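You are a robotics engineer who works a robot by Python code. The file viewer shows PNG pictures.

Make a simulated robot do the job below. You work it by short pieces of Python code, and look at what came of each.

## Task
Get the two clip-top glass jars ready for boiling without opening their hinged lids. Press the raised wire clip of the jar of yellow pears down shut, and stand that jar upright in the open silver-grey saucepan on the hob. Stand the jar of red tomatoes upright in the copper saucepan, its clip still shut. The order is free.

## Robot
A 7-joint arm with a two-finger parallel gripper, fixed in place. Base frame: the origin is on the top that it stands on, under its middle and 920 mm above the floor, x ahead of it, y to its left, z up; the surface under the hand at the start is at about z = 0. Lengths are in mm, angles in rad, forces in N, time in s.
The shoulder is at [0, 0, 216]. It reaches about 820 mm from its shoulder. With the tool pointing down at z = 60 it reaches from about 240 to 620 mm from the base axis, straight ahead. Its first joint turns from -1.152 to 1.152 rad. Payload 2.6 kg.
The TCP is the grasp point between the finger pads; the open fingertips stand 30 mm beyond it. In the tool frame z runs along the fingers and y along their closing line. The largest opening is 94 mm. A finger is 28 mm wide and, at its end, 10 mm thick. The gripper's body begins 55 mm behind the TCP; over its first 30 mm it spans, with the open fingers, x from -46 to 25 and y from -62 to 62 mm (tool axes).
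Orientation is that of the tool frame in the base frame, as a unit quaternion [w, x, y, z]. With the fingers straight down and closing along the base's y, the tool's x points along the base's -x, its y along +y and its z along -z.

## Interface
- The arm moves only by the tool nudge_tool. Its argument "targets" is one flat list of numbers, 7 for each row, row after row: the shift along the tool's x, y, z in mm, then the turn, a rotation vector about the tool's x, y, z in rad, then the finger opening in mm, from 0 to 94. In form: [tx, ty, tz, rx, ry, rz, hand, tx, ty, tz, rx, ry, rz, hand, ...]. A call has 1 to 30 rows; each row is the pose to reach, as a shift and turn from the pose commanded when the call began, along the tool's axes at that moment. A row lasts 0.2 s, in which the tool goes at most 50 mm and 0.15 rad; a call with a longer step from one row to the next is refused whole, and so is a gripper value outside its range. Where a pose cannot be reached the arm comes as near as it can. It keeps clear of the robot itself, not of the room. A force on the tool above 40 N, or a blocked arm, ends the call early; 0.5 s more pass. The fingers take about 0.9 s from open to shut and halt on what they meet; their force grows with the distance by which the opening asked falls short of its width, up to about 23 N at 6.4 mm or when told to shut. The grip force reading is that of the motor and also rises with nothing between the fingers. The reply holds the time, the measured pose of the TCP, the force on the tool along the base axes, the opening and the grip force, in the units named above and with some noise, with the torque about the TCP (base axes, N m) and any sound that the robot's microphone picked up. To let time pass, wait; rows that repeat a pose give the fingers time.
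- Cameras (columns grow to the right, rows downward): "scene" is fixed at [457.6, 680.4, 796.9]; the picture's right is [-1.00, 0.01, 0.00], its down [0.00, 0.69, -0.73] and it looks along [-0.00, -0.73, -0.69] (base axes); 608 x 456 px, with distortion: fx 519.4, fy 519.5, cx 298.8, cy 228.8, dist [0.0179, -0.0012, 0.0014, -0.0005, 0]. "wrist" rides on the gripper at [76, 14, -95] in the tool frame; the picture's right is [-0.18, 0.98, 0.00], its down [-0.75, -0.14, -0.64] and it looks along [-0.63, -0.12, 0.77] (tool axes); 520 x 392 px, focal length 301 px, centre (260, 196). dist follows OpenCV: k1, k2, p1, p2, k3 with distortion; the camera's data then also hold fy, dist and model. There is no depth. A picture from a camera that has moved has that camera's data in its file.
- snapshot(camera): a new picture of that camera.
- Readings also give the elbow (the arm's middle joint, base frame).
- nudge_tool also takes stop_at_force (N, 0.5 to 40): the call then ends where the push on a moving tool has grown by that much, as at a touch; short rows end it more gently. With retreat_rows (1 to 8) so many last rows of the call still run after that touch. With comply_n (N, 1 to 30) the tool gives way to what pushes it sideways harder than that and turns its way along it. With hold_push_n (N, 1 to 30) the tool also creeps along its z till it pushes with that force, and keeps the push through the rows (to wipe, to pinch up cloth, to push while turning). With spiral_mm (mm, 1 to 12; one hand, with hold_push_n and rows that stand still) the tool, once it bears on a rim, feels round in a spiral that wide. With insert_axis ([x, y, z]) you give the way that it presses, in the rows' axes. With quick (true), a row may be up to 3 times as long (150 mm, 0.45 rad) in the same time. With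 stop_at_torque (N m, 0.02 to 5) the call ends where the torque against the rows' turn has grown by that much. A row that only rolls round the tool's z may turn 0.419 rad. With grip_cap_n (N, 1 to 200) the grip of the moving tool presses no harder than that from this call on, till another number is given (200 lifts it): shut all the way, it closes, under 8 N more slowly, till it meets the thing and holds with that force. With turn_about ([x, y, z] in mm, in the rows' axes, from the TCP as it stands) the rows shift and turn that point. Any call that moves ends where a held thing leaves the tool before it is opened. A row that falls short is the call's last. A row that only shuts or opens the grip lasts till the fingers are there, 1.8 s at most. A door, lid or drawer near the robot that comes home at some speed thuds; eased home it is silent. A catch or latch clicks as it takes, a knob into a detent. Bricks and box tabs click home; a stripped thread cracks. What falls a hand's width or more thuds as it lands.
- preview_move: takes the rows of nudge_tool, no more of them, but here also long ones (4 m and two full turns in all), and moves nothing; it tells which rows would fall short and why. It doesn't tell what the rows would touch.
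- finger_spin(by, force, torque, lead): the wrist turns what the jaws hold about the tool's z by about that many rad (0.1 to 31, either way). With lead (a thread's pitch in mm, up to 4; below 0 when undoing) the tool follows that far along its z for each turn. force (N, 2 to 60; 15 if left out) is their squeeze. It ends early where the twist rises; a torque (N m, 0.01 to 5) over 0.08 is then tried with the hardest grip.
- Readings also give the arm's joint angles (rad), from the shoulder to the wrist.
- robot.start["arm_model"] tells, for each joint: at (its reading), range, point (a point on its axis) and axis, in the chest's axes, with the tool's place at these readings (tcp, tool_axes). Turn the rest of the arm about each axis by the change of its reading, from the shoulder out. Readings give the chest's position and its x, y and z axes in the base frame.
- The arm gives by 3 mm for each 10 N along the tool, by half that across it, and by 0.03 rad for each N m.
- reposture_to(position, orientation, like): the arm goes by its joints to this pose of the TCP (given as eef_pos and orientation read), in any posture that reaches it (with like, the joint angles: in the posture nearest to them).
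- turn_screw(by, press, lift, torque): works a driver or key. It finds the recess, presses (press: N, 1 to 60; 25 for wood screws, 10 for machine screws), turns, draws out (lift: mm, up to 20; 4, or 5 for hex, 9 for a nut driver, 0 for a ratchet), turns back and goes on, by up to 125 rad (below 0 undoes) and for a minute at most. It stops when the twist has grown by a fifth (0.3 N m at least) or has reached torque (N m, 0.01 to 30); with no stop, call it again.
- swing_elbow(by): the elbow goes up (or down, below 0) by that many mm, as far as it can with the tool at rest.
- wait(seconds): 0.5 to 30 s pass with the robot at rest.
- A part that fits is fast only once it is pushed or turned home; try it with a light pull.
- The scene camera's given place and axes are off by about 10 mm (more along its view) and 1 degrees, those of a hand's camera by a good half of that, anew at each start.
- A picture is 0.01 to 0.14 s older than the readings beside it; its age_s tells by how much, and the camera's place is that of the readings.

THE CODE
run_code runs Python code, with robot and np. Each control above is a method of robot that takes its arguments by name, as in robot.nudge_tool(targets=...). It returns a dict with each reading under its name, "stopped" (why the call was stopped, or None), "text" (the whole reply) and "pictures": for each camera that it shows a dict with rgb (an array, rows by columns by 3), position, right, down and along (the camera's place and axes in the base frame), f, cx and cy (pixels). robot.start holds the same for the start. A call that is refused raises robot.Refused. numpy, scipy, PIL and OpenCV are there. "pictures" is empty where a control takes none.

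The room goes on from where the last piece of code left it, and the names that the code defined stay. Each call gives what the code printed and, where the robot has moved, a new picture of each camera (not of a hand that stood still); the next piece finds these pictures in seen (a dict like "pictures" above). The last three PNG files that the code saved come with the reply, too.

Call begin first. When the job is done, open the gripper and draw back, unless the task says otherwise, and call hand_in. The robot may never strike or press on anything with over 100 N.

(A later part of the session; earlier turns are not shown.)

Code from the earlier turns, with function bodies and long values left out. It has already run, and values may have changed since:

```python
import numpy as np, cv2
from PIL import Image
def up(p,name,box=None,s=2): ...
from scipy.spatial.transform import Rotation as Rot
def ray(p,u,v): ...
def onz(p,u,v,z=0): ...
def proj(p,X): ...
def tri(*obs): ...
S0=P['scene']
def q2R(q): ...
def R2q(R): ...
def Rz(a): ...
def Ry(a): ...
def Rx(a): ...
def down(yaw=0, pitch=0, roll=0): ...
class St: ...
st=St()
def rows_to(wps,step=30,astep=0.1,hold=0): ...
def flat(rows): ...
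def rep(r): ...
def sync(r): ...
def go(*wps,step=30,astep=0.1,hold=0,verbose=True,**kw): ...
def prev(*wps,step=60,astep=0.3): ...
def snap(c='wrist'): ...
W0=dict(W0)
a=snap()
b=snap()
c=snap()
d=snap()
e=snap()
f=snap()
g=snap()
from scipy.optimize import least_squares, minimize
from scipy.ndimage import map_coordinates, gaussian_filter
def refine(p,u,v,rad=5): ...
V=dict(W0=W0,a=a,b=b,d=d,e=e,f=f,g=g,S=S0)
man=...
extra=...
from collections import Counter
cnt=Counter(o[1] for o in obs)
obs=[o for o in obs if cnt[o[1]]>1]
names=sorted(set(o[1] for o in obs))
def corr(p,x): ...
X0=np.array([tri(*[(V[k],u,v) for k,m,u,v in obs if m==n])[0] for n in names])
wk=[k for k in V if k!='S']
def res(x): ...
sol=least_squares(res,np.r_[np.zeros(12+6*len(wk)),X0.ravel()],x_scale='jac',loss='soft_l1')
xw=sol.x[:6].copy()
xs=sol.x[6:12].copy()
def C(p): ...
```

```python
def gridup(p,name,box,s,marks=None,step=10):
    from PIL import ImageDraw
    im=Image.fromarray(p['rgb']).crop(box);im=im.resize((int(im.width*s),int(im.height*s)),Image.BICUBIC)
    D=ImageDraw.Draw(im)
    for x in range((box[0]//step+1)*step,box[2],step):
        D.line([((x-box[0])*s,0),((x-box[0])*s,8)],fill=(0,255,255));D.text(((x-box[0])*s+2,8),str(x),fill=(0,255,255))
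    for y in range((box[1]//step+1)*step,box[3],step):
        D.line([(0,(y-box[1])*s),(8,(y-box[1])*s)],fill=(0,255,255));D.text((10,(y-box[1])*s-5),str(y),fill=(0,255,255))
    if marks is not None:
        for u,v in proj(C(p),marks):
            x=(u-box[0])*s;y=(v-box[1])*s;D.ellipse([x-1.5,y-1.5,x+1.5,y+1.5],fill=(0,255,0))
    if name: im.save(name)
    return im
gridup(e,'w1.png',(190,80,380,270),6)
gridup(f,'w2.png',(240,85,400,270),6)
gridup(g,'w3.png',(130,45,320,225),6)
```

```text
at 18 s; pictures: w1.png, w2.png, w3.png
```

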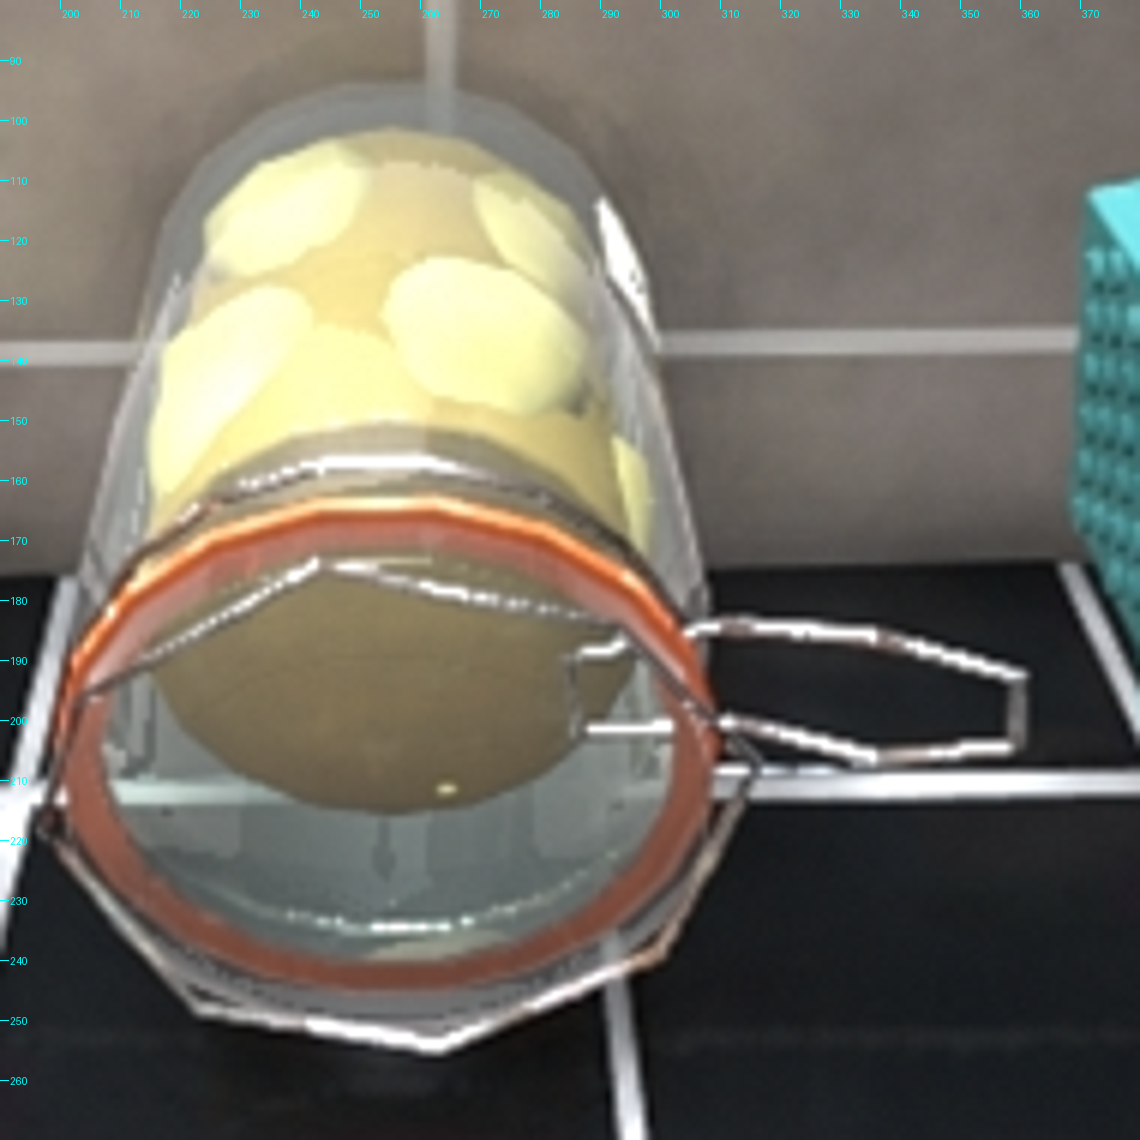

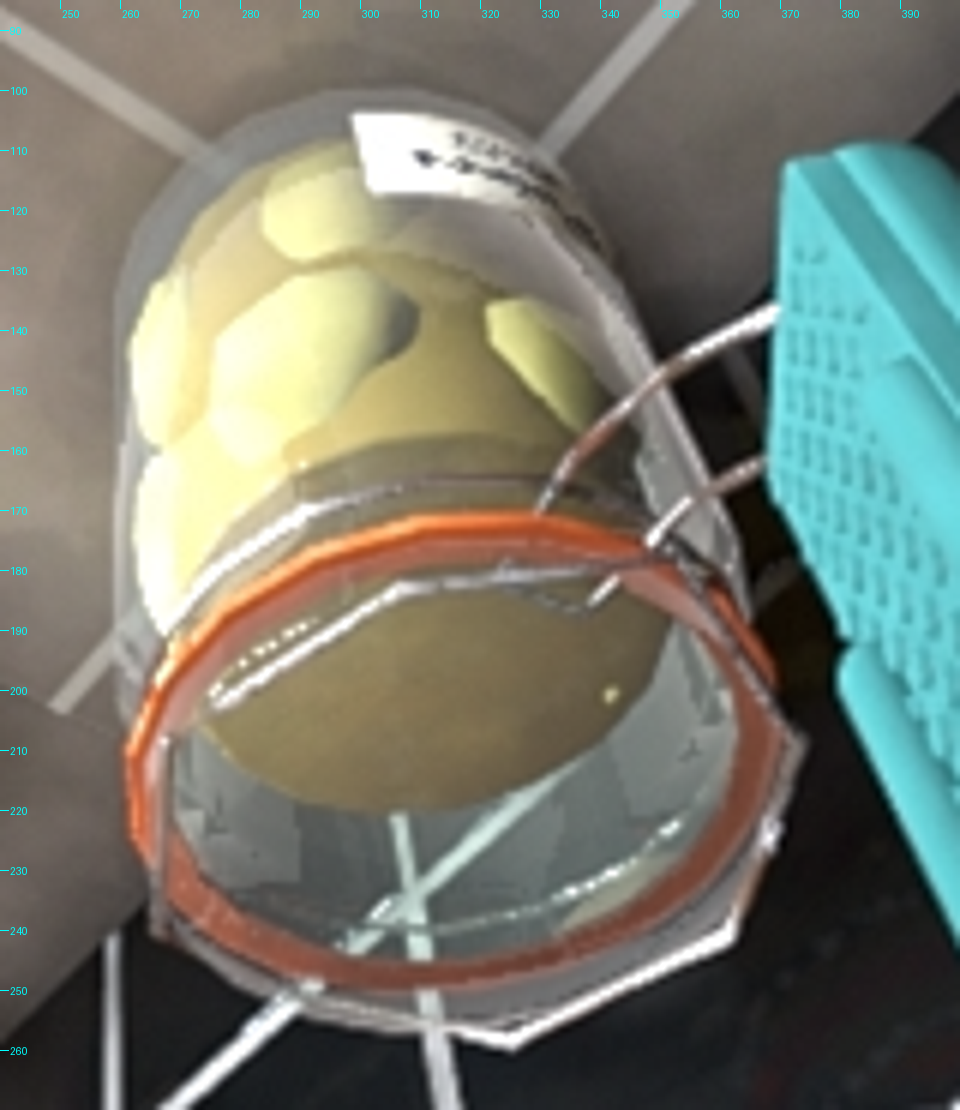

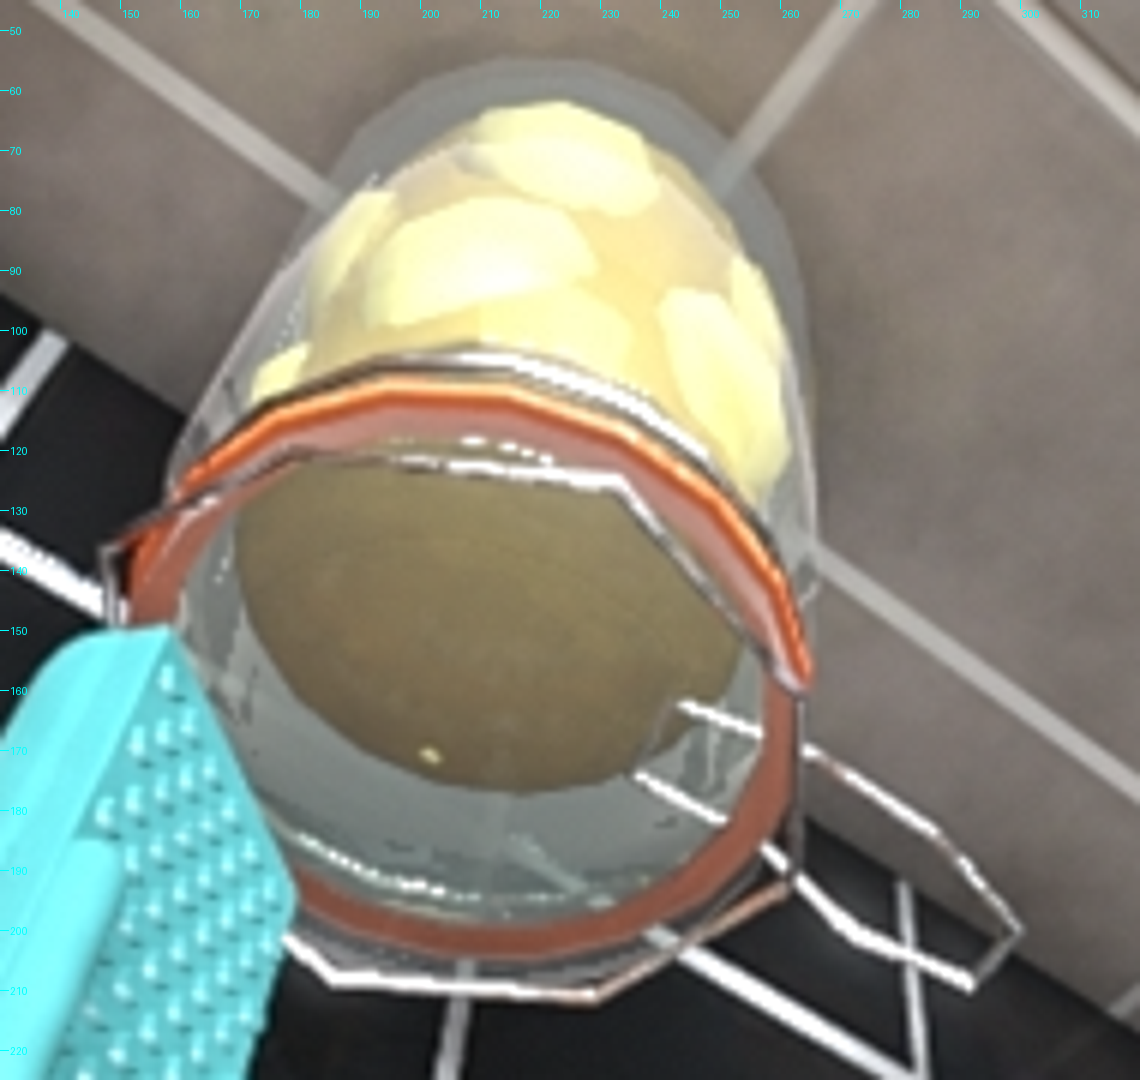

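```python
def B(p,box,s): return lambda U,Vv:(C(p),box[0]+U/s,box[1]+Vv/s)
E=B(e,(190,80),6);G=B(g,(130,45),6);F=B(f,(240,85),6);W=B(W0,(60,0),5)
print('tipn',tri(E(1022,678),G(1020,930),W(672,580)))
print('tipf',tri(E(1018,746),G(973,987),W(622,602)))
print('midn',tri(E(888,637),G(938,833),W(665,502)))
print('midf',tri(E(877,757),G(858,935),W(565,518)))
print('inn',tri(E(572,658),G(680,704),W(553,295)))
print('inf',tri(E(580,730),G(638,775),W(497,320),F(585,608)))
print('o1',tri(E(320,565),G(290,455),F(165,740)), tri(E(320,565),G(622,482)))
print('o2',tri(E(625,635),G(622,482)),tri(E(625,635),G(797,690),F(400,590)))
print('o3',tri(E(758,770),G(793,882),F(680,568),W(555,450)))
print('o4',tri(E(660,958),G(598,997),F(800,740),W(372,432)))
print('o5',tri(E(440,1048),G(333,980),F(735,935),W(207,288)))
def fitcirc(ob,x0,zfix=None):
    def r(x):
        z=x[3] if zfix is None else zfix
        return [np.linalg.norm(onz(p,u,v,z)[:2]-x[:2])-x[2] for p,u,v in ob]+([x[3]-zfix] if zfix is not None else [])
    s=least_squares(r,x0);return s.x,np.abs(s.fun).max()
ring=[E(*q) for q in [(380,497),(200,540),(65,690),(50,790),(600,560),(715,730),(400,990),(150,915),(630,910)]]+[F(*q) for q in [(490,510),(270,560),(125,760),(420,990),(680,905),(780,700)]]+[G(*q) for q in [(450,378),(250,415),(730,505),(810,670),(520,960),(740,870)]]
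print('ring',fitcirc(ring,[290,-240,40,130]))
base=[E(*q) for q in [(400,82),(280,105),(180,190),(520,118),(590,185)]]+[F(*q) for q in [(390,88),(250,120),(140,230),(510,122)]]+[G(*q) for q in [(550,57),(420,85),(345,150),(690,105),(770,190)]]
print('base',fitcirc(base,[290,-240,40,0],1))
```

```text
tipn (array([ 377.3, -224.5,  136.8]), [1.9, 1.1, 1.3])
tipf (array([ 379.8, -237.2,  136.5]), [1.5, 1.2, 1.0])
midn (array([ 361.3, -223. ,  129. ]), [1.8, 2.2, 1.4])
midf (array([ 362.3, -244.5,  130.3]), [1.9, 0.6, 1.7])
inn (array([ 319.5, -233.2,  120.7]), [1.6, 1.0, 1.2])
inf (array([ 320.7, -244.6,  124.8]), [1.7, 1.1, 0.8, 0.5])
o1 (array([ 268.3, -220.3,  123.1]), [18.0, 17.9, 8.9]) (array([ 287. , -202.5,  139.9]), [0.5, 0.5])
o2 (array([ 310.3, -219.2,  120.6]), [19.3, 19.3]) (array([ 321.4, -208. ,  147.6]), [3.2, 2.4, 1.1])
o3 (array([ 341.8, -235.1,  144.3]), [2.5, 1.5, 1.3, 0.4])
o4 (array([ 331.1, -268. ,  147.2]), [2.1, 0.8, 0.8, 1.0])
o5 (array([ 299.6, -287.2,  148.2]), [1.9, 1.4, 0.9, 1.0])
ring (array([ 292.6, -242.9,   46.3,  135.2]), np.float64(2.1724113536628096))
base (array([ 291.9, -244.5,   47.6,    1. ]), np.float64(1.5618501194337568))
at 18 s; pictures: none, as the robot has not moved
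```

```python
prev(([300,-100,220],down(-80,20)),([300,-135,140],down(-80,45)))
```

```text
every row is in reach
at 18 s; pictures: scene, wrist
```

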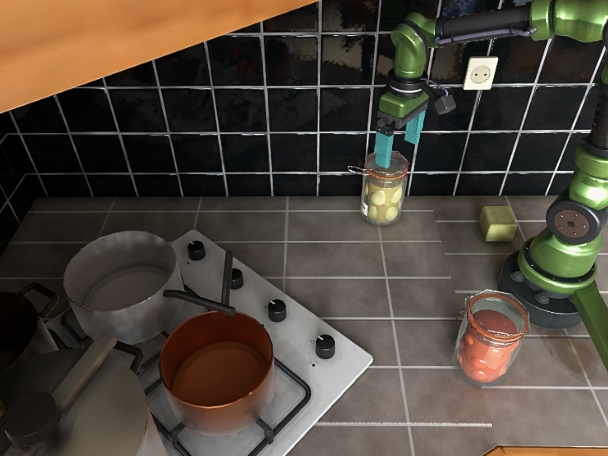

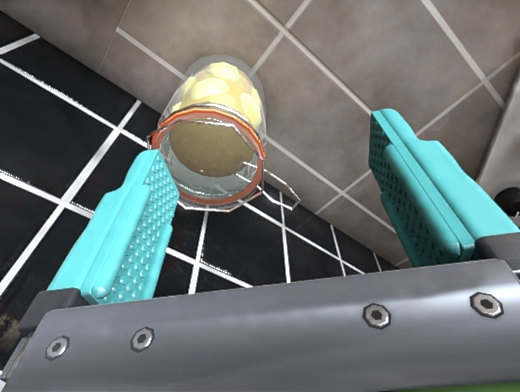

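```python
r=go(([300,-100,220],down(-80,20)),([300,-135,125],down(-80,45)),hold=1)
h=snap(); gridup(h,'w1.png',(160,60,380,300),5)
print(C(h)['position'])
```

```text
pos [299.0, -134.6, 124.7] z-axis [0.121, -0.7, -0.704] x-axis [-0.122, 0.694, -0.71] F [0.0, 0.1, -0.2] T [0.01, -0.03, 0.01] w 94.0 g 0.0 stop None
   q [0.449, 0.222, 0.494, 2.389, -1.559, 1.108, 2.119] elbow [87.2, -28.0, 512.5]
[289.4 -16.2 134.5]
at 21 s; pictures: scene, wrist, w1.png
```

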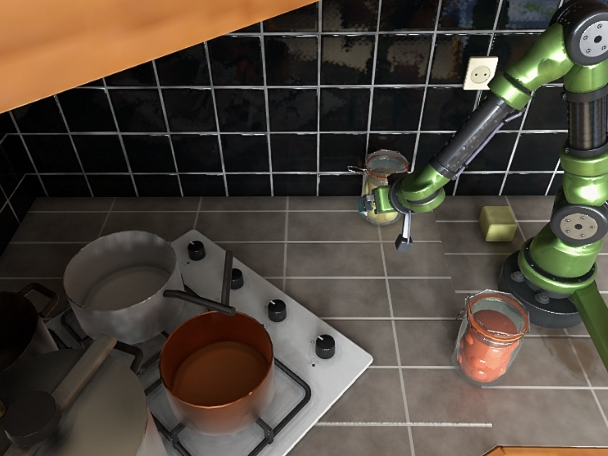

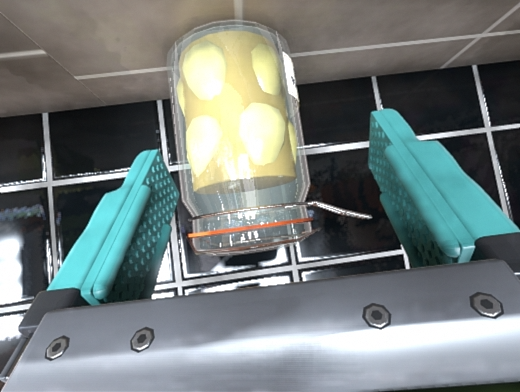

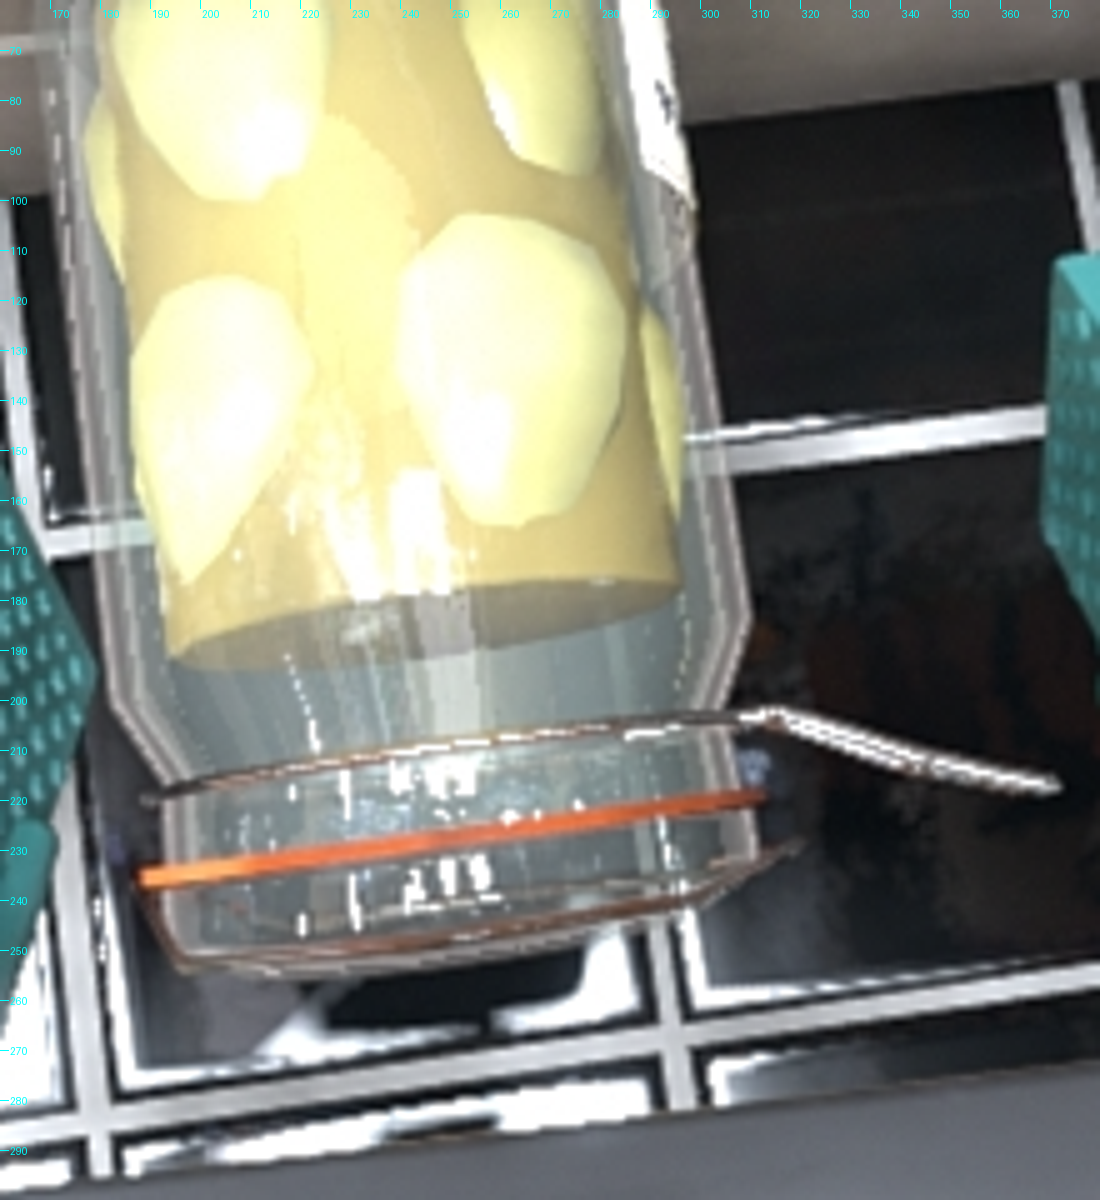

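```python
H=B(h,(160,60),5)
def prof(ob,cx,cy):
    o,dd=ray(*ob); t=((np.array([cx,cy])-o[:2])@dd[:2])/(dd[:2]@dd[:2]); X=o+t*dd
    return X,np.linalg.norm(X[:2]-[cx,cy])
for n,q in dict(shL=(110,708),shR=(753,620),midL=(75,400),midR=(718,380),neckL=(160,830),neckR=(735,760),ringL=(138,880),ringR=(767,797),lidL=(163,915),lidR=(760,845),hook=(803,845),wireL=(140,800),piv=(775,712),mid=(920,768),tip=(1058,787)).items():
    print(n,*prof(H(*q),292.3,-244))
print('tip',tri(H(1055,787),E(1020,712),G(997,958),W(647,591)))
print('bend',tri(H(775,712),E(728,672)))
```

```text
shL [ 245.7 -234.7  111.1] 47.50149741435277
shR [ 339.9 -232.9  110.8] 48.8460016241749
midL [ 245.7 -234.7   65.4] 47.5041858295954
midR [ 340.1 -232.8   74.6] 49.12143177192229
neckL [ 250.5 -236.6  129.4] 42.49407770857168
neckR [ 334.6 -235.3  130.7] 43.21541164551987
ringL [ 246.8 -235.1  136.1] 46.33907788461255
ringR [ 338.1 -233.7  136.7] 46.976412545306005
lidL [ 249.6 -236.3  141.5] 43.44262151741797
lidR [ 336.2 -234.6  143.4] 44.943416277067804
hook [ 341.9 -232.   144.1] 51.00708478061124
wireL [ 248.3 -235.7  124.8] 44.7972745979702
piv [ 340.9 -232.4  124.6] 49.95844590367222
mid [ 357.5 -222.5  135.5] 68.6180451278573
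tip [ 371.3 -210.7  140.3] 85.77595589781465
tip (array([ 377.3, -228.8,  140. ]), [1.4, 1.6, 1.9, 1.0])
bend (array([ 342. , -233.9,  124.6]), [0.8, 0.8])
at 21 s; pictures: none, as the robot has not moved
```

```python
S2=B(S0,(430,275),8)
ringT=[S2(*q) for q in [(490,148),(640,175),(770,290),(785,410),(720,505),(590,530),(430,480),(320,370),(298,270),(370,180)]]
print('tom ring',fitcirc(ringT,[160,160,46,136],136))
print('tom base',fitcirc([S2(*q) for q in [(170,680),(215,785),(320,865),(430,895),(540,875),(610,800)]],[160,160,46,0],1))
SS=B(S0,(0,0),2.5);A=B(a,(0,0),2);BB=B(b,(0,0),2);CC=B(c,(0,0),2)
sil=[SS(*q) for q in [(160,690),(200,622),(330,577),(420,605),(442,655),(400,727),(320,768),(230,777),(175,745)]]+[A(*q) for q in [(558,430),(600,385),(680,368),(752,400),(720,440),(630,463),(575,452)]]+[CC(*q) for q in [(440,115),(500,60),(600,37),(672,65),(620,122),(500,145)]]+[BB(*q) for q in [(545,530),(640,503),(715,520)]]
print('silver',fitcirc(sil,[780,0,100,140]))
cop=[SS(*q) for q in [(399,900),(440,820),(520,780),(640,795),(682,880),(660,955),(580,1008),(500,1018),(425,975)]]+[A(*q) for q in [(850,195),(980,148),(1030,200),(930,303)]]+[BB(*q) for q in [(850,262),(940,248),(1007,315),(730,400),(770,453)]]
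print('copper',fitcirc(cop,[600,200,80,140]))
print('silver handle end',tri(SS(583,778)),tri(SS(415,733),A(703,353),BB(670,490),CC(610,12)))
print('copper handle end',tri(SS(573,629),A(621,322),BB(562,432)))
```

```text
tom ring (array([162.6, 161.5,  47.1, 136. ]), np.float64(2.202455373531592))
tom base (array([163. , 158.4,  47.5,   1. ]), np.float64(0.31168907067650053))
silver (array([782.8,  69.7,  94.5, 152.5]), np.float64(5.095930536748256))
copper (array([599.8, 234.4,  83.5, 138.9]), np.float64(8.40514469693727))
silver handle end (array([483.3, 580.8, 677.7]), [0.0]) (array([700.6, 111.8, 134.2]), [0.7, 1.3, 1.3, 1.2])
copper handle end (array([599.2,  40.6, 159.3]), [0.7, 1.4, 1.6])
at 21 s; pictures: none, as the robot has not moved
```

```python
AM=robot.start['arm_model'];AT=np.array(AM['at']);RG=np.array(AM['range']);PT=np.array(AM['point']);AX=np.array(AM['axis']);AX/=np.linalg.norm(AX,axis=1)[:,None]
CH=np.array([1.1,-.1,216.5])
def fk(q,full=False):
    R=np.eye(3);t=np.zeros(3);pts=[]
    for i in range(7):
        pts.append(R@PT[i]+t+CH)
        Ri=Rot.from_rotvec(AX[i]*(q[i]-AT[i])).as_matrix()
        t=t+R@(PT[i]-Ri@PT[i]);R=R@Ri
    p=R@np.array(AM['tcp'])+t+CH;Rt=R@np.array(AM['tool_axes']).T
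    return (p,Rt,np.array(pts)) if full else (p,Rt)
print(fk(st.last['joint angles'])[0],st.last['eef_pos'])
def ik(p,R,q0,wq=0.5):
    q0=np.clip(q0,RG[:,0]+.03,RG[:,1]-.03)
    def r(q):
        pp,RR=fk(q);return np.r_[pp-p,300*Rot.from_matrix(RR.T@R).as_rotvec(),wq*(q-q0)]
    s=least_squares(r,q0,bounds=(RG[:,0]+.02,RG[:,1]-.02),max_nfev=60)
    return s.x,np.linalg.norm(s.fun[:6])
def top(az,tilt):
    # fingers point toward azimuth az, tilted from vertical; camera on the upper/outer side
    return down(az+180,-tilt)
rng=np.random.default_rng(0)
def ikall(p,R,n=8):
    out=[]
    for i in range(n):
        q0=rng.uniform(RG[:,0],RG[:,1]);q0[:4]=[-np.arctan2(p[1],p[0]),0.3,rng.uniform(-.5,.5),1.5]
        q,e=ik(np.array(p,float),R,q0);out.append((round(e,1),np.round(q,2).tolist()))
    return sorted(out)
for tilt in (45,55,65,75):
    print(tilt)
    for p,az in (([783,70,190],5),([775,70,310],5),([750,67,310],5),([292,-244,140],-42)):
        print('  ',p,ikall(p,top(az,tilt),4)[:2])
```

```text
[ 300.3 -135.4  125.2] [299.0, -134.6, 124.7]
45
   [783, 70, 190] [(np.float64(27.6), [-0.13, 1.32, -0.41, 0.18, 0.18, 0.97, 2.84]), (np.float64(27.6), [-0.11, 1.32, -0.26, 0.18, -2.62, -0.96, 0.23])]
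   [775, 70, 310] [(np.float64(47.5), [-0.12, 1.14, -0.26, 0.18, -0.04, 1.13, 2.81]), (np.float64(47.5), [-0.03, 1.16, 0.68, 0.18, 2.76, -1.15, 0.38])]
   [750, 67, 310] [(np.float64(27.1), [-0.16, 1.15, -0.78, 0.18, 0.45, 1.22, 2.74]), (np.float64(27.1), [-0.14, 1.13, -0.58, 0.18, -2.22, -1.2, 0.28])]
   [292, -244, 140] [(np.float64(0.0), [0.93, 0.05, 0.26, 2.5, 0.32, -0.24, 2.98]), (np.float64(0.0), [1.01, 0.06, 0.34, 2.5, 0.34, -0.24, 2.96])]
55
   [783, 70, 190] [(np.float64(4.5), [-0.15, 1.36, -0.66, 0.18, 0.51, 0.78, 2.85]), (np.float64(4.5), [-0.05, 1.35, 0.52, 0.18, 2.78, -0.78, 0.28])]
   [775, 70, 310] [(np.float64(22.2), [-0.11, 1.16, -0.24, 0.18, -2.64, -0.95, 0.23]), (np.float64(32.3), [0.14, 1.14, 1.14, 0.52, -1.57, 0.9, -2.98])]
   [750, 67, 310] [(np.float64(1.2), [-0.14, 1.15, -0.52, 0.18, 0.27, 1.02, 2.82]), (np.float64(1.2), [-0.03, 1.15, 0.6, 0.18, -0.9, 1.02, 2.94])]
   [292, -244, 140] [(np.float64(14.1), [-0.29, 0.2, -1.01, 2.55, 2.84, 0.53, 0.17]), (np.float64(17.2), [1.1, 0.12, 0.48, 2.55, 0.49, -0.54, 2.98])]
65
   [783, 70, 190] [(np.float64(0.0), [-0.36, 1.3, -1.0, 0.63, -1.48, -0.49, -0.53]), (np.float64(0.0), [-0.28, 1.22, -0.67, 0.63, 1.07, 0.38, 2.45])]
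   [775, 70, 310] [(np.float64(0.0), [-0.23, 1.23, -1.25, 0.27, -1.57, -0.8, 0.01]), (np.float64(0.0), [-0.03, 1.16, 0.42, 0.27, 2.84, -0.7, 0.28])]
   [750, 67, 310] [(np.float64(0.0), [-0.14, 0.9, -0.13, 0.74, -2.84, -0.43, 0.01]), (np.float64(0.0), [-0.12, 0.9, -0.07, 0.74, -0.0, 0.42, 2.98])]
   [292, -244, 140] [(np.float64(34.5), [-0.27, 0.39, -1.0, 2.55, 2.77, 0.86, 0.2]), (np.float64(41.8), [1.1, 0.22, 0.56, 2.55, 0.65, -0.84, 2.98])]
75
   [783, 70, 190] [(np.float64(0.0), [-0.49, 1.48, -1.46, 0.8, -0.59, -0.53, -0.91]), (np.float64(0.0), [-0.32, 1.19, -0.61, 0.8, 2.23, 0.25, 1.33])]
   [775, 70, 310] [(np.float64(0.0), [-0.19, 0.99, -0.28, 0.7, 0.61, 0.21, 2.65]), (np.float64(0.0), [-0.18, 0.99, -0.27, 0.7, -2.45, -0.21, -0.37])]
   [750, 67, 310] [(np.float64(0.0), [-0.08, 0.84, 0.01, 0.95, -0.19, 0.05, -2.98]), (np.float64(0.0), [-0.08, 0.84, 0.03, 0.95, 2.84, -0.05, 0.31])]
   [292, -244, 140] [(np.float64(46.4), [-0.41, 0.86, -1.13, 2.55, 2.73, 1.29, 0.44]), (np.float64(46.4), [-0.3, 0.72, -1.01, 2.55, 2.76, 1.28, 0.26])]
at 21 s; pictures: none, as the robot has not moved
```

```python
r=go(([320,-80,240],down(-60,15)),([330,50,280],down(0,0)))
prev(([260,150,260],down(0,-35)))
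prev(([280,120,280],down(60,0)),([260,150,250],down(130,0)))
prev(([260,150,280],down(-60,0)),([220,240,250],down(-110,10)))
```

```text
pos [329.8, 51.9, 280.0] z-axis [0.0, 0.0, -1.0] x-axis [-1.0, 0.002, 0.0] F [1.2, -0.1, 0.1] T [-0.01, -0.04, 0.01] w 94.0 g 0.1 stop None
   q [0.337, -0.009, 0.485, 1.817, -0.468, 1.588, -0.323] elbow [22.6, 5.4, 524.9]
every row is in reach
every row is in reach
every row is in reach
at 25 s; pictures: scene, wrist
```

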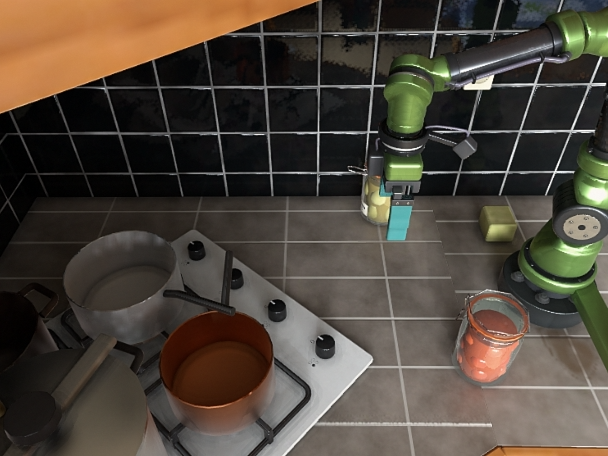

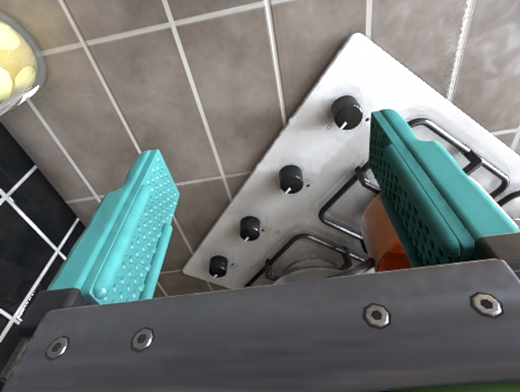

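```python
r=go(([260,90,260],down(70,0)),([225,95,235],down(125,0)),hold=1)
t1=snap(); up(t1,'w1.png',s=2)
r=go(([260,120,270],down(30,-15)),([235,160,250],down(0,-35)),hold=1)
t2=snap(); up(t2,'w2.png',s=2)
```

```text
pos [225.9, 96.0, 234.7] z-axis [0.001, -0.003, -1.0] x-axis [0.575, -0.818, 0.003] F [0.1, -0.2, 0.2] T [-0.01, -0.01, -0.03] w 94.0 g 0.1 stop None
   q [0.044, -0.286, 0.368, 2.208, -0.302, 1.428, -2.32] elbow [-63.1, 15.2, 520.9]
pos [236.2, 160.2, 250.7] z-axis [-0.576, -0.003, -0.817] x-axis [-0.817, -0.001, 0.576] F [0.2, 0.0, -0.6] T [-0.01, -0.01, -0.03] w 94.0 g 0.1 stop None
   q [0.119, 0.251, 0.642, 1.78, -0.555, 2.093, -0.188] elbow [101.6, 2.9, 512.0]
at 35 s; pictures: scene, wrist, w1.png, w2.png
```

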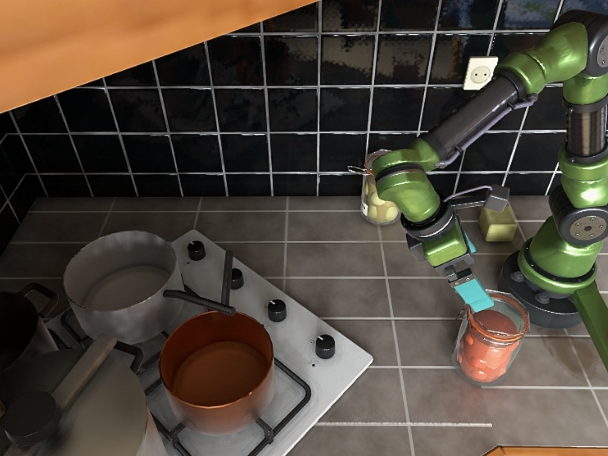

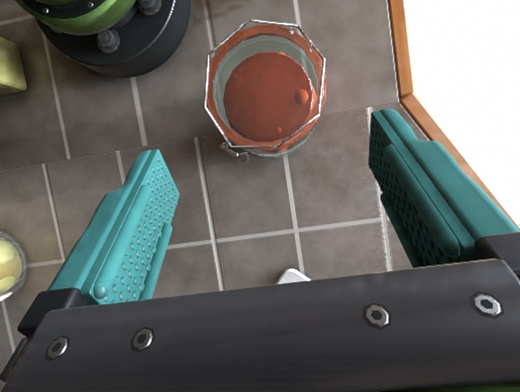

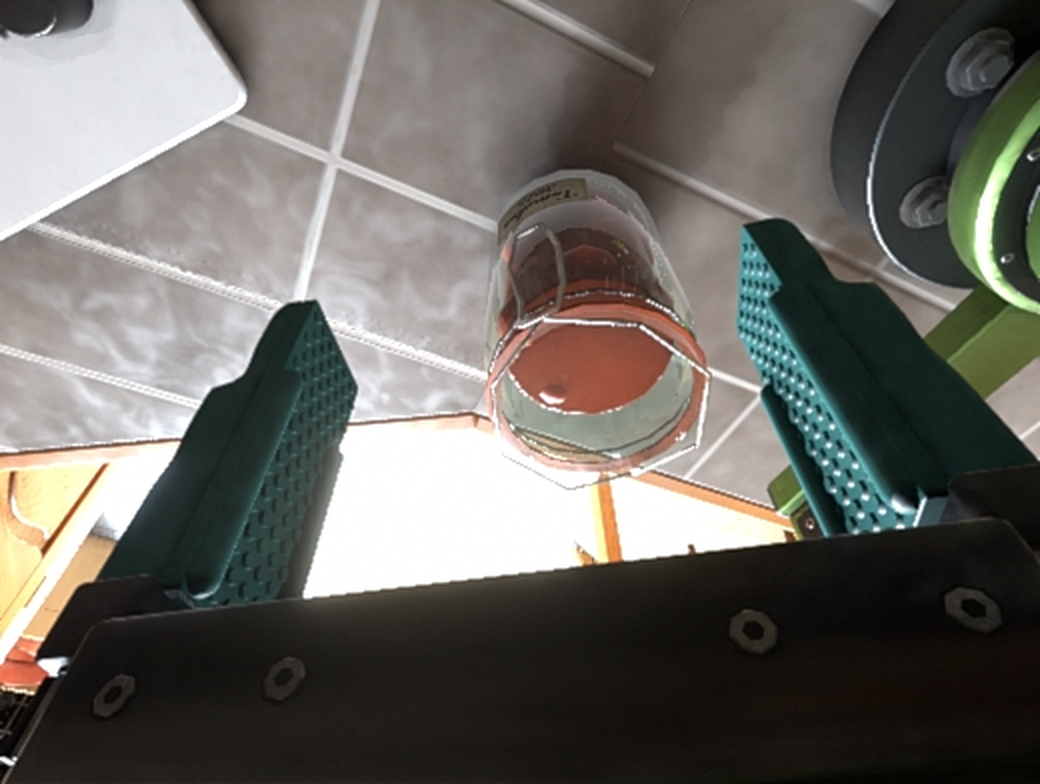

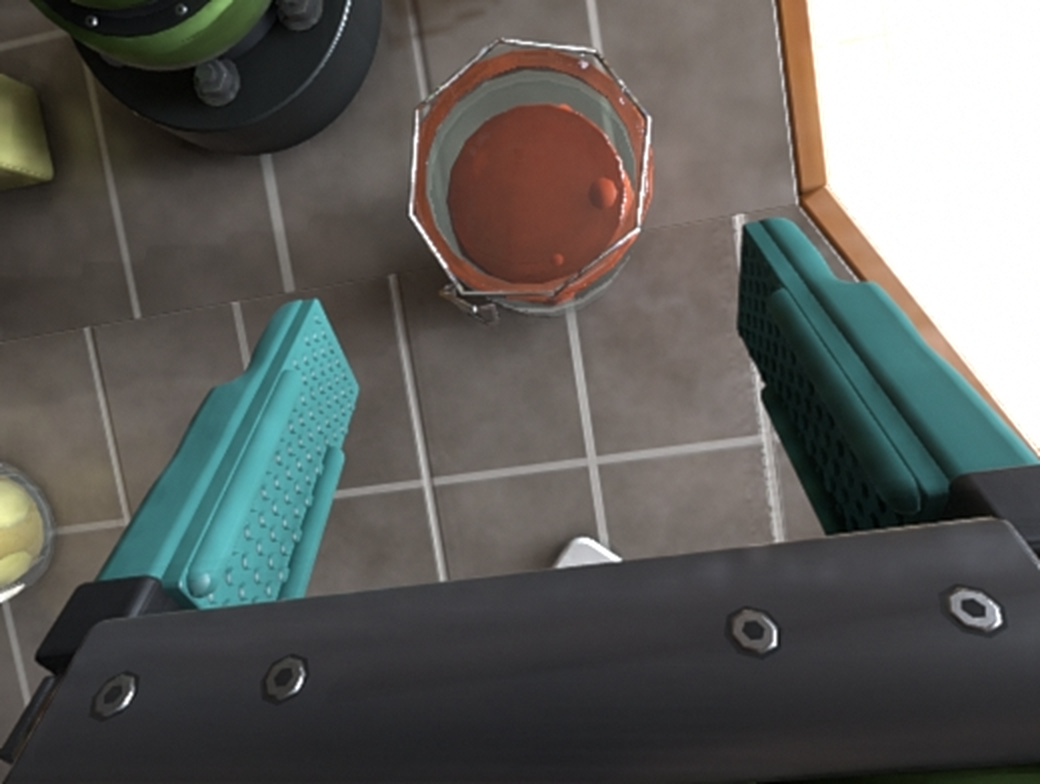

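```python
gridup(t1,'w1.png',(225,75,375,255),6)
gridup(t2,'w2.png',(190,10,340,175),6)
ss=snap('scene');gridup(ss,'w3.png',(395,180,525,330),7)
```

```text
at 35 s; pictures: w1.png, w2.png, w3.png
```

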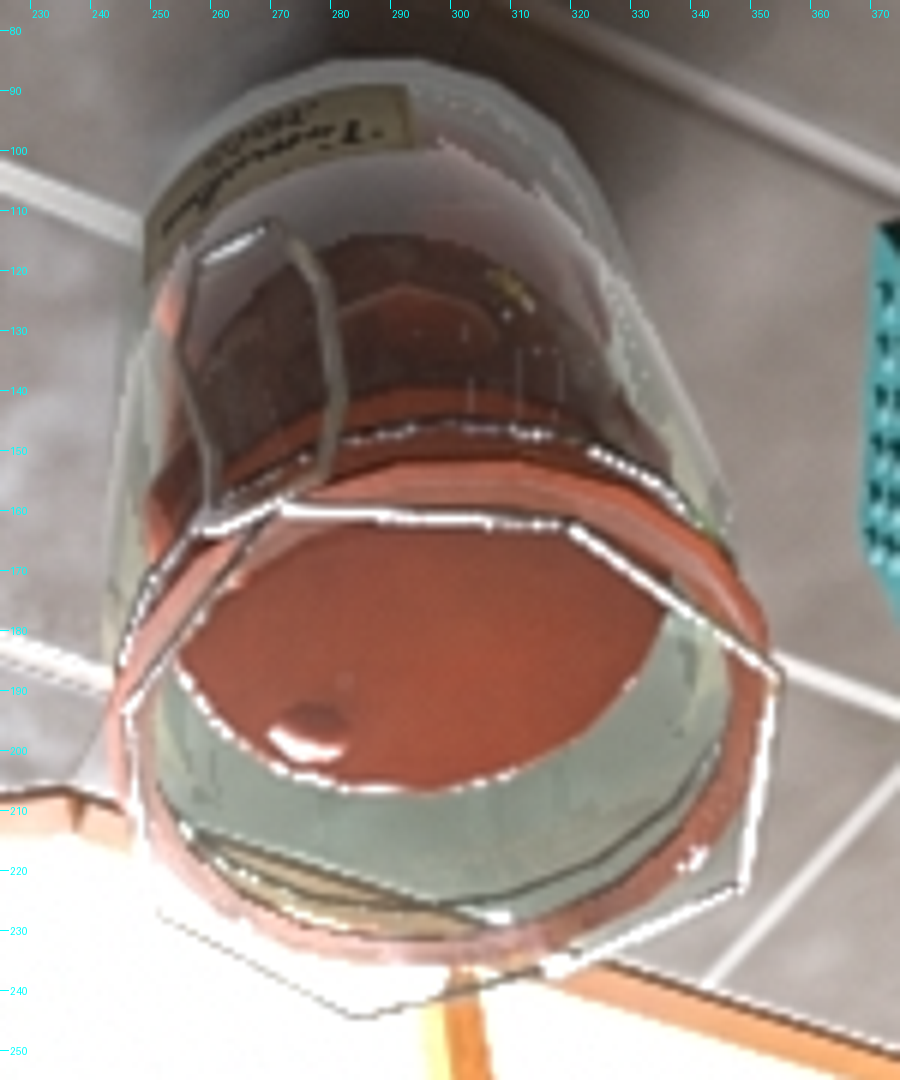

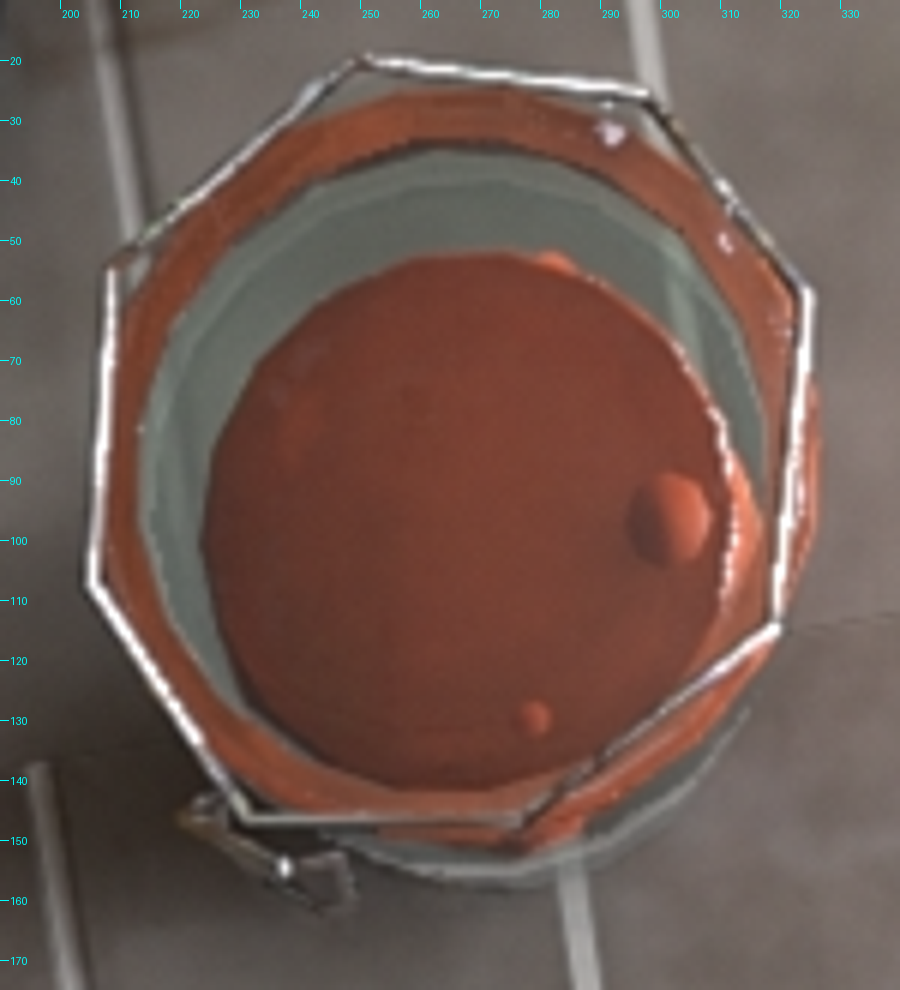

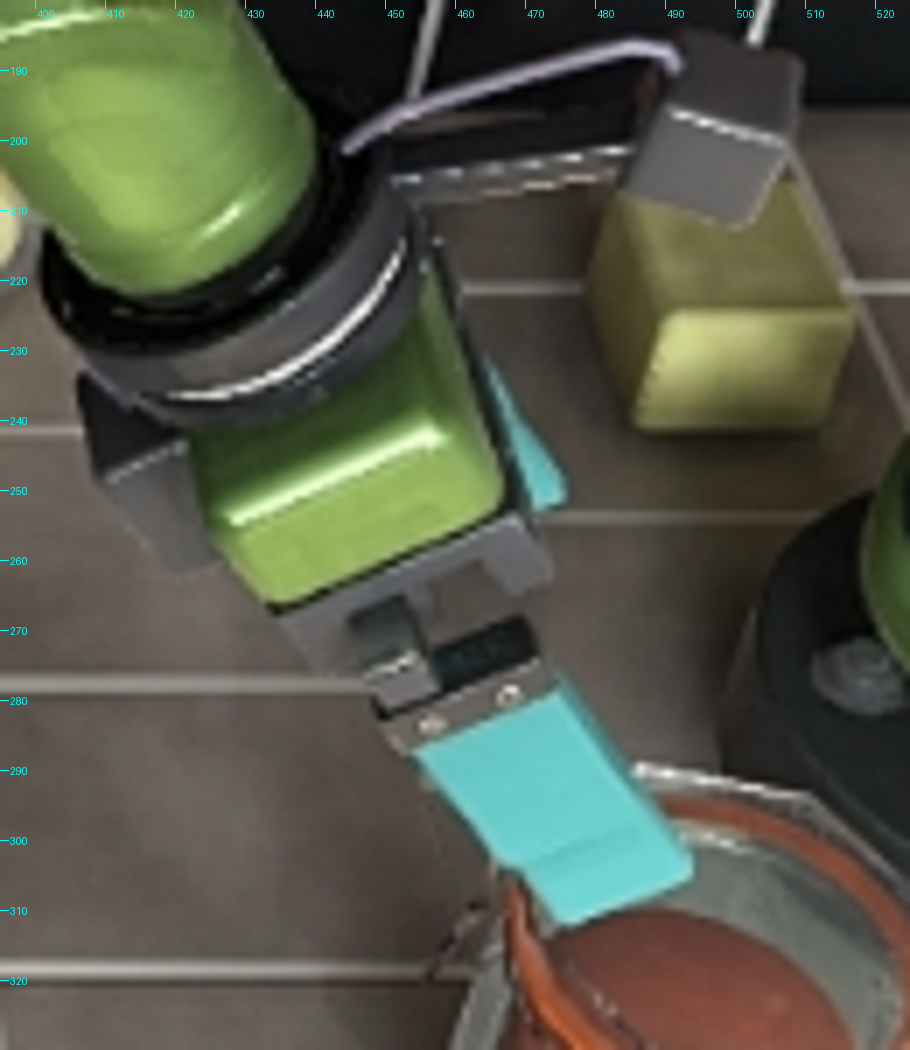

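```python
T1=B(t1,(225,75),6);T2=B(t2,(190,10),6)
o1=[(280,510),(570,527),(778,675),(742,888),(550,970),(358,1017),(150,905),(130,710)]
o2=[(248,820),(92,588),(112,268),(365,60),(648,97),(808,290),(778,630),(520,820)]
O=[]
for a1,a2 in zip(o1,o2):
    X,er=tri(T1(*a1),T2(*a2));O.append(X);print(X,er)
O=np.array(O);print(O.mean(0))
print('lever tip',tri(T1(235,243),T2(300,885),S2(215,355)))
ringT2=[T1(*q) for q in [(490,462),(620,492),(720,545),(770,640),(108,740),(200,555),(350,958),(520,958)]]+[T2(*q) for q in [(450,88),(200,205),(105,500),(820,450),(500,848),(700,730),(620,128)]]
print('ring',fitcirc(ringT2,[160,160,46,136]))
print('base',fitcirc([T1(*q) for q in [(390,58),(500,82),(565,135),(240,100),(165,175)]]+[T2(*q) for q in [(480,880),(620,840),(745,715)]],[160,160,46,0],1))
```

```text
[201.6 131.7 141.3] [0.3, 0.3]
[170.3 117.6 145.2] [0.1, 0.1]
[133.1 126.6 144.4] [0.1, 0.1]
[115.1 160.9 144.3] [0.3, 0.3]
[123.5 194.3 135.7] [1.0, 1.0]
[151.3 208.8 143.1] [0.2, 0.2]
[189.7 199.9 142.2] [0.2, 0.2]
[207.2 165.6 144.4] [0.1, 0.1]
[161.5 163.2 142.6]
lever tip (array([208.3, 127. ,  81.8]), [0.2, 1.5, 1.3])
ring (array([161.2, 163.1,  46.7, 132. ]), np.float64(1.4712729449671968))
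base (array([159.2, 162.8,  49.8,   1. ]), np.float64(2.1469552049050264))
at 35 s; pictures: none, as the robot has not moved
```

```python
PJ=np.array([292.3,-244,0]);caz=10
er=np.array([np.cos(np.radians(caz)),np.sin(np.radians(caz)),0]);ez=np.array([0,0,1.]);el=np.cross(ez,er)
def press_pose(r_,z_,beta):
    R=Rot.from_rotvec(el*np.radians(beta)).as_matrix()@down(caz-90)
    Ept=PJ+er*r_+ez*z_
    return Ept-R@np.array([0,-10,30.]),R
print(press_pose(75,165,20)[1][:,2]*100)
r=go(([300,60,300],down(0,0),0),([360,-150,260],down(-80,0),0))
p,R=press_pose(75,160,0)
r=go((p+[0,0,40],R),(p,R),hold=1)
k=snap();gridup(k,'w1.png',(100,80,400,300),4,marks=[[377.3,-224.5,139],[379.8,-237.2,139],[342,-234,124.6]]+[p+R@np.array([x,y,30]) for x in(-14,14) for y in(-10,0,10)])
```

```text
[-33.7  -5.9 -94. ]
pos [360.9, -147.4, 260.6] z-axis [-0.006, -0.0, -1.0] x-axis [-0.172, 0.985, 0.0] F [0.0, 0.5, 0.7] T [-0.04, -0.04, 0.0] w 0.0 g 16.4 stop None
   q [0.545, 0.188, 0.176, 1.655, -0.492, 1.557, 0.579] elbow [73.7, -39.3, 517.4]
pos [375.8, -226.8, 189.9] z-axis [-0.004, 0.001, -1.0] x-axis [-0.173, 0.985, 0.002] F [-0.5, -0.8, 0.4] T [0.03, 0.0, -0.01] w 0.0 g 16.7 stop None
   q [0.675, 0.401, 0.171, 1.593, -0.461, 1.367, 0.524] elbow [117.0, -88.7, 491.2]
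at 42 s; pictures: scene, wrist, w1.png
```

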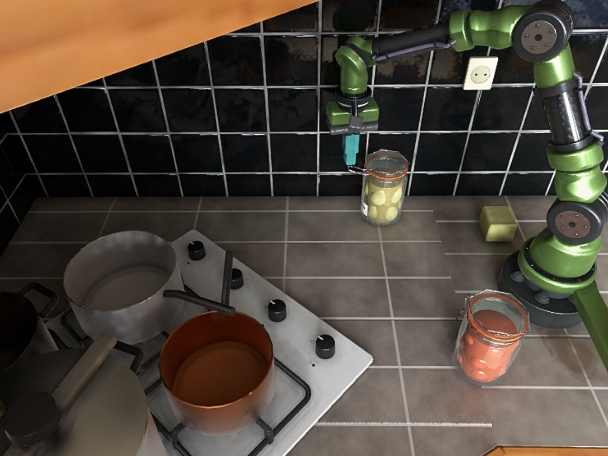

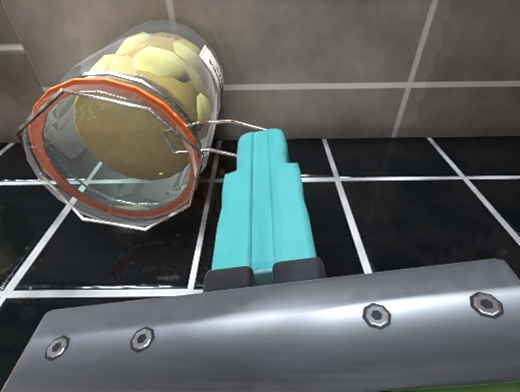

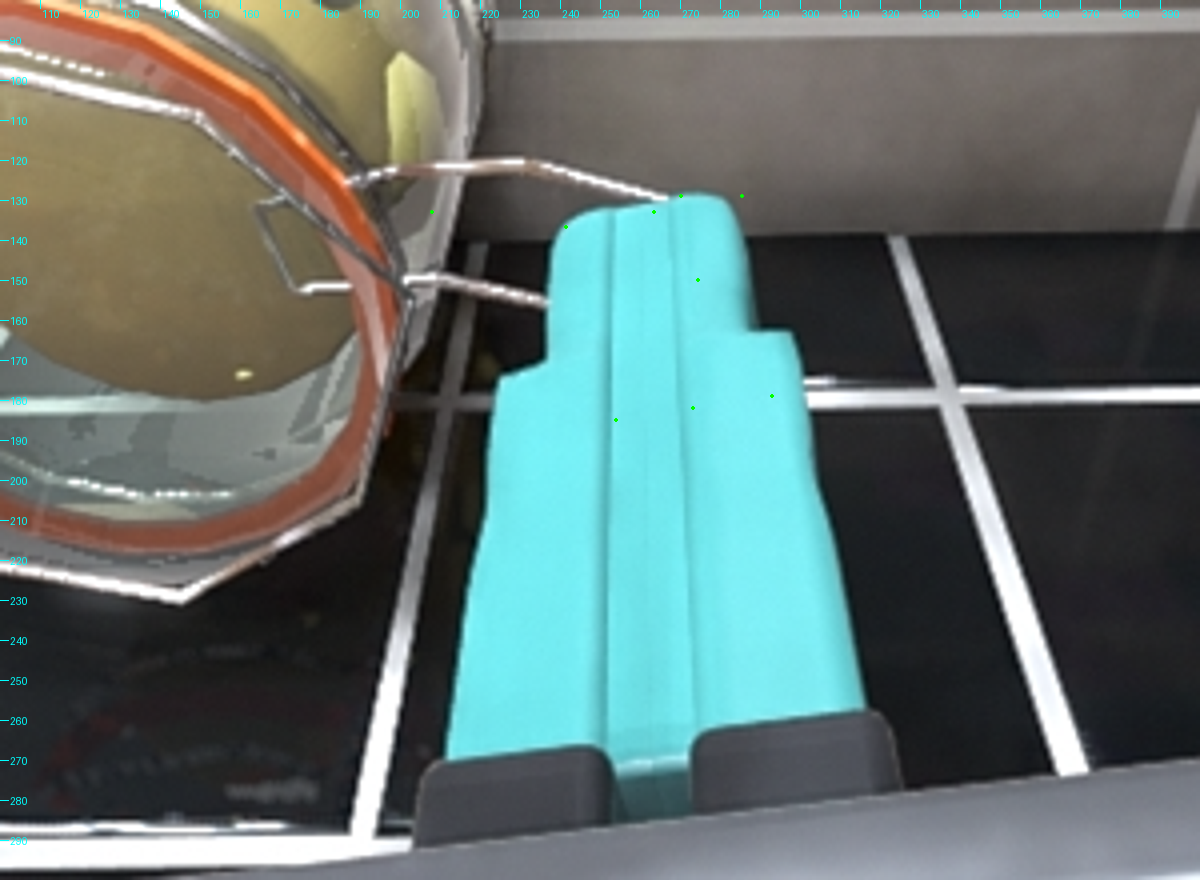

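```python
r=go(press_pose(77,143,0),press_pose(78,130,3),press_pose(78,122,8),step=4,stop_at_force=5,hold=2)
print(r['text'])
k=snap();gridup(k,'w1.png',(60,40,360,260),4)
ss=snap('scene');gridup(ss,'w2.png',(320,130,420,230),8)
```

```text
pos [382.3, -226.8, 150.0] z-axis [-0.142, -0.027, -0.989] x-axis [-0.174, 0.985, -0.002] F [0.8, 0.6, -0.5] T [0.03, 0.01, 0.01] w 0.0 g 16.5 stop None
   q [0.588, 0.532, 0.129, 1.531, -0.572, 1.424, 0.585] elbow [152.9, -95.8, 467.8]
   >> mean force: [0.3, -0.34, 0.2]
time_s: 44.5
eef_pos: [382.3, -226.8, 150.0]
orientation: [-0.046, 0.641, 0.764, -0.056]
force: [0.8, 0.6, -0.5]
mean force: [0.3, -0.34, 0.2]
torque: [0.03, 0.01, 0.01]
width: 0.0
grip_force: 16.5
joint angles: [0.588, 0.532, 0.129, 1.531, -0.572, 1.424, 0.585]
elbow: [152.9, -95.8, 467.8]
joints allow a turn about the tool's z of: [4.189, -3.84]
chest position: [1.1, -0.1, 216.5]
chest axes: [[1.0, 0.0, 0.0], [0.0, 1.0, 0.0], [0.0, 0.0, 1.0]]
at 45 s; pictures: scene, wrist, w1.png, w2.png
```

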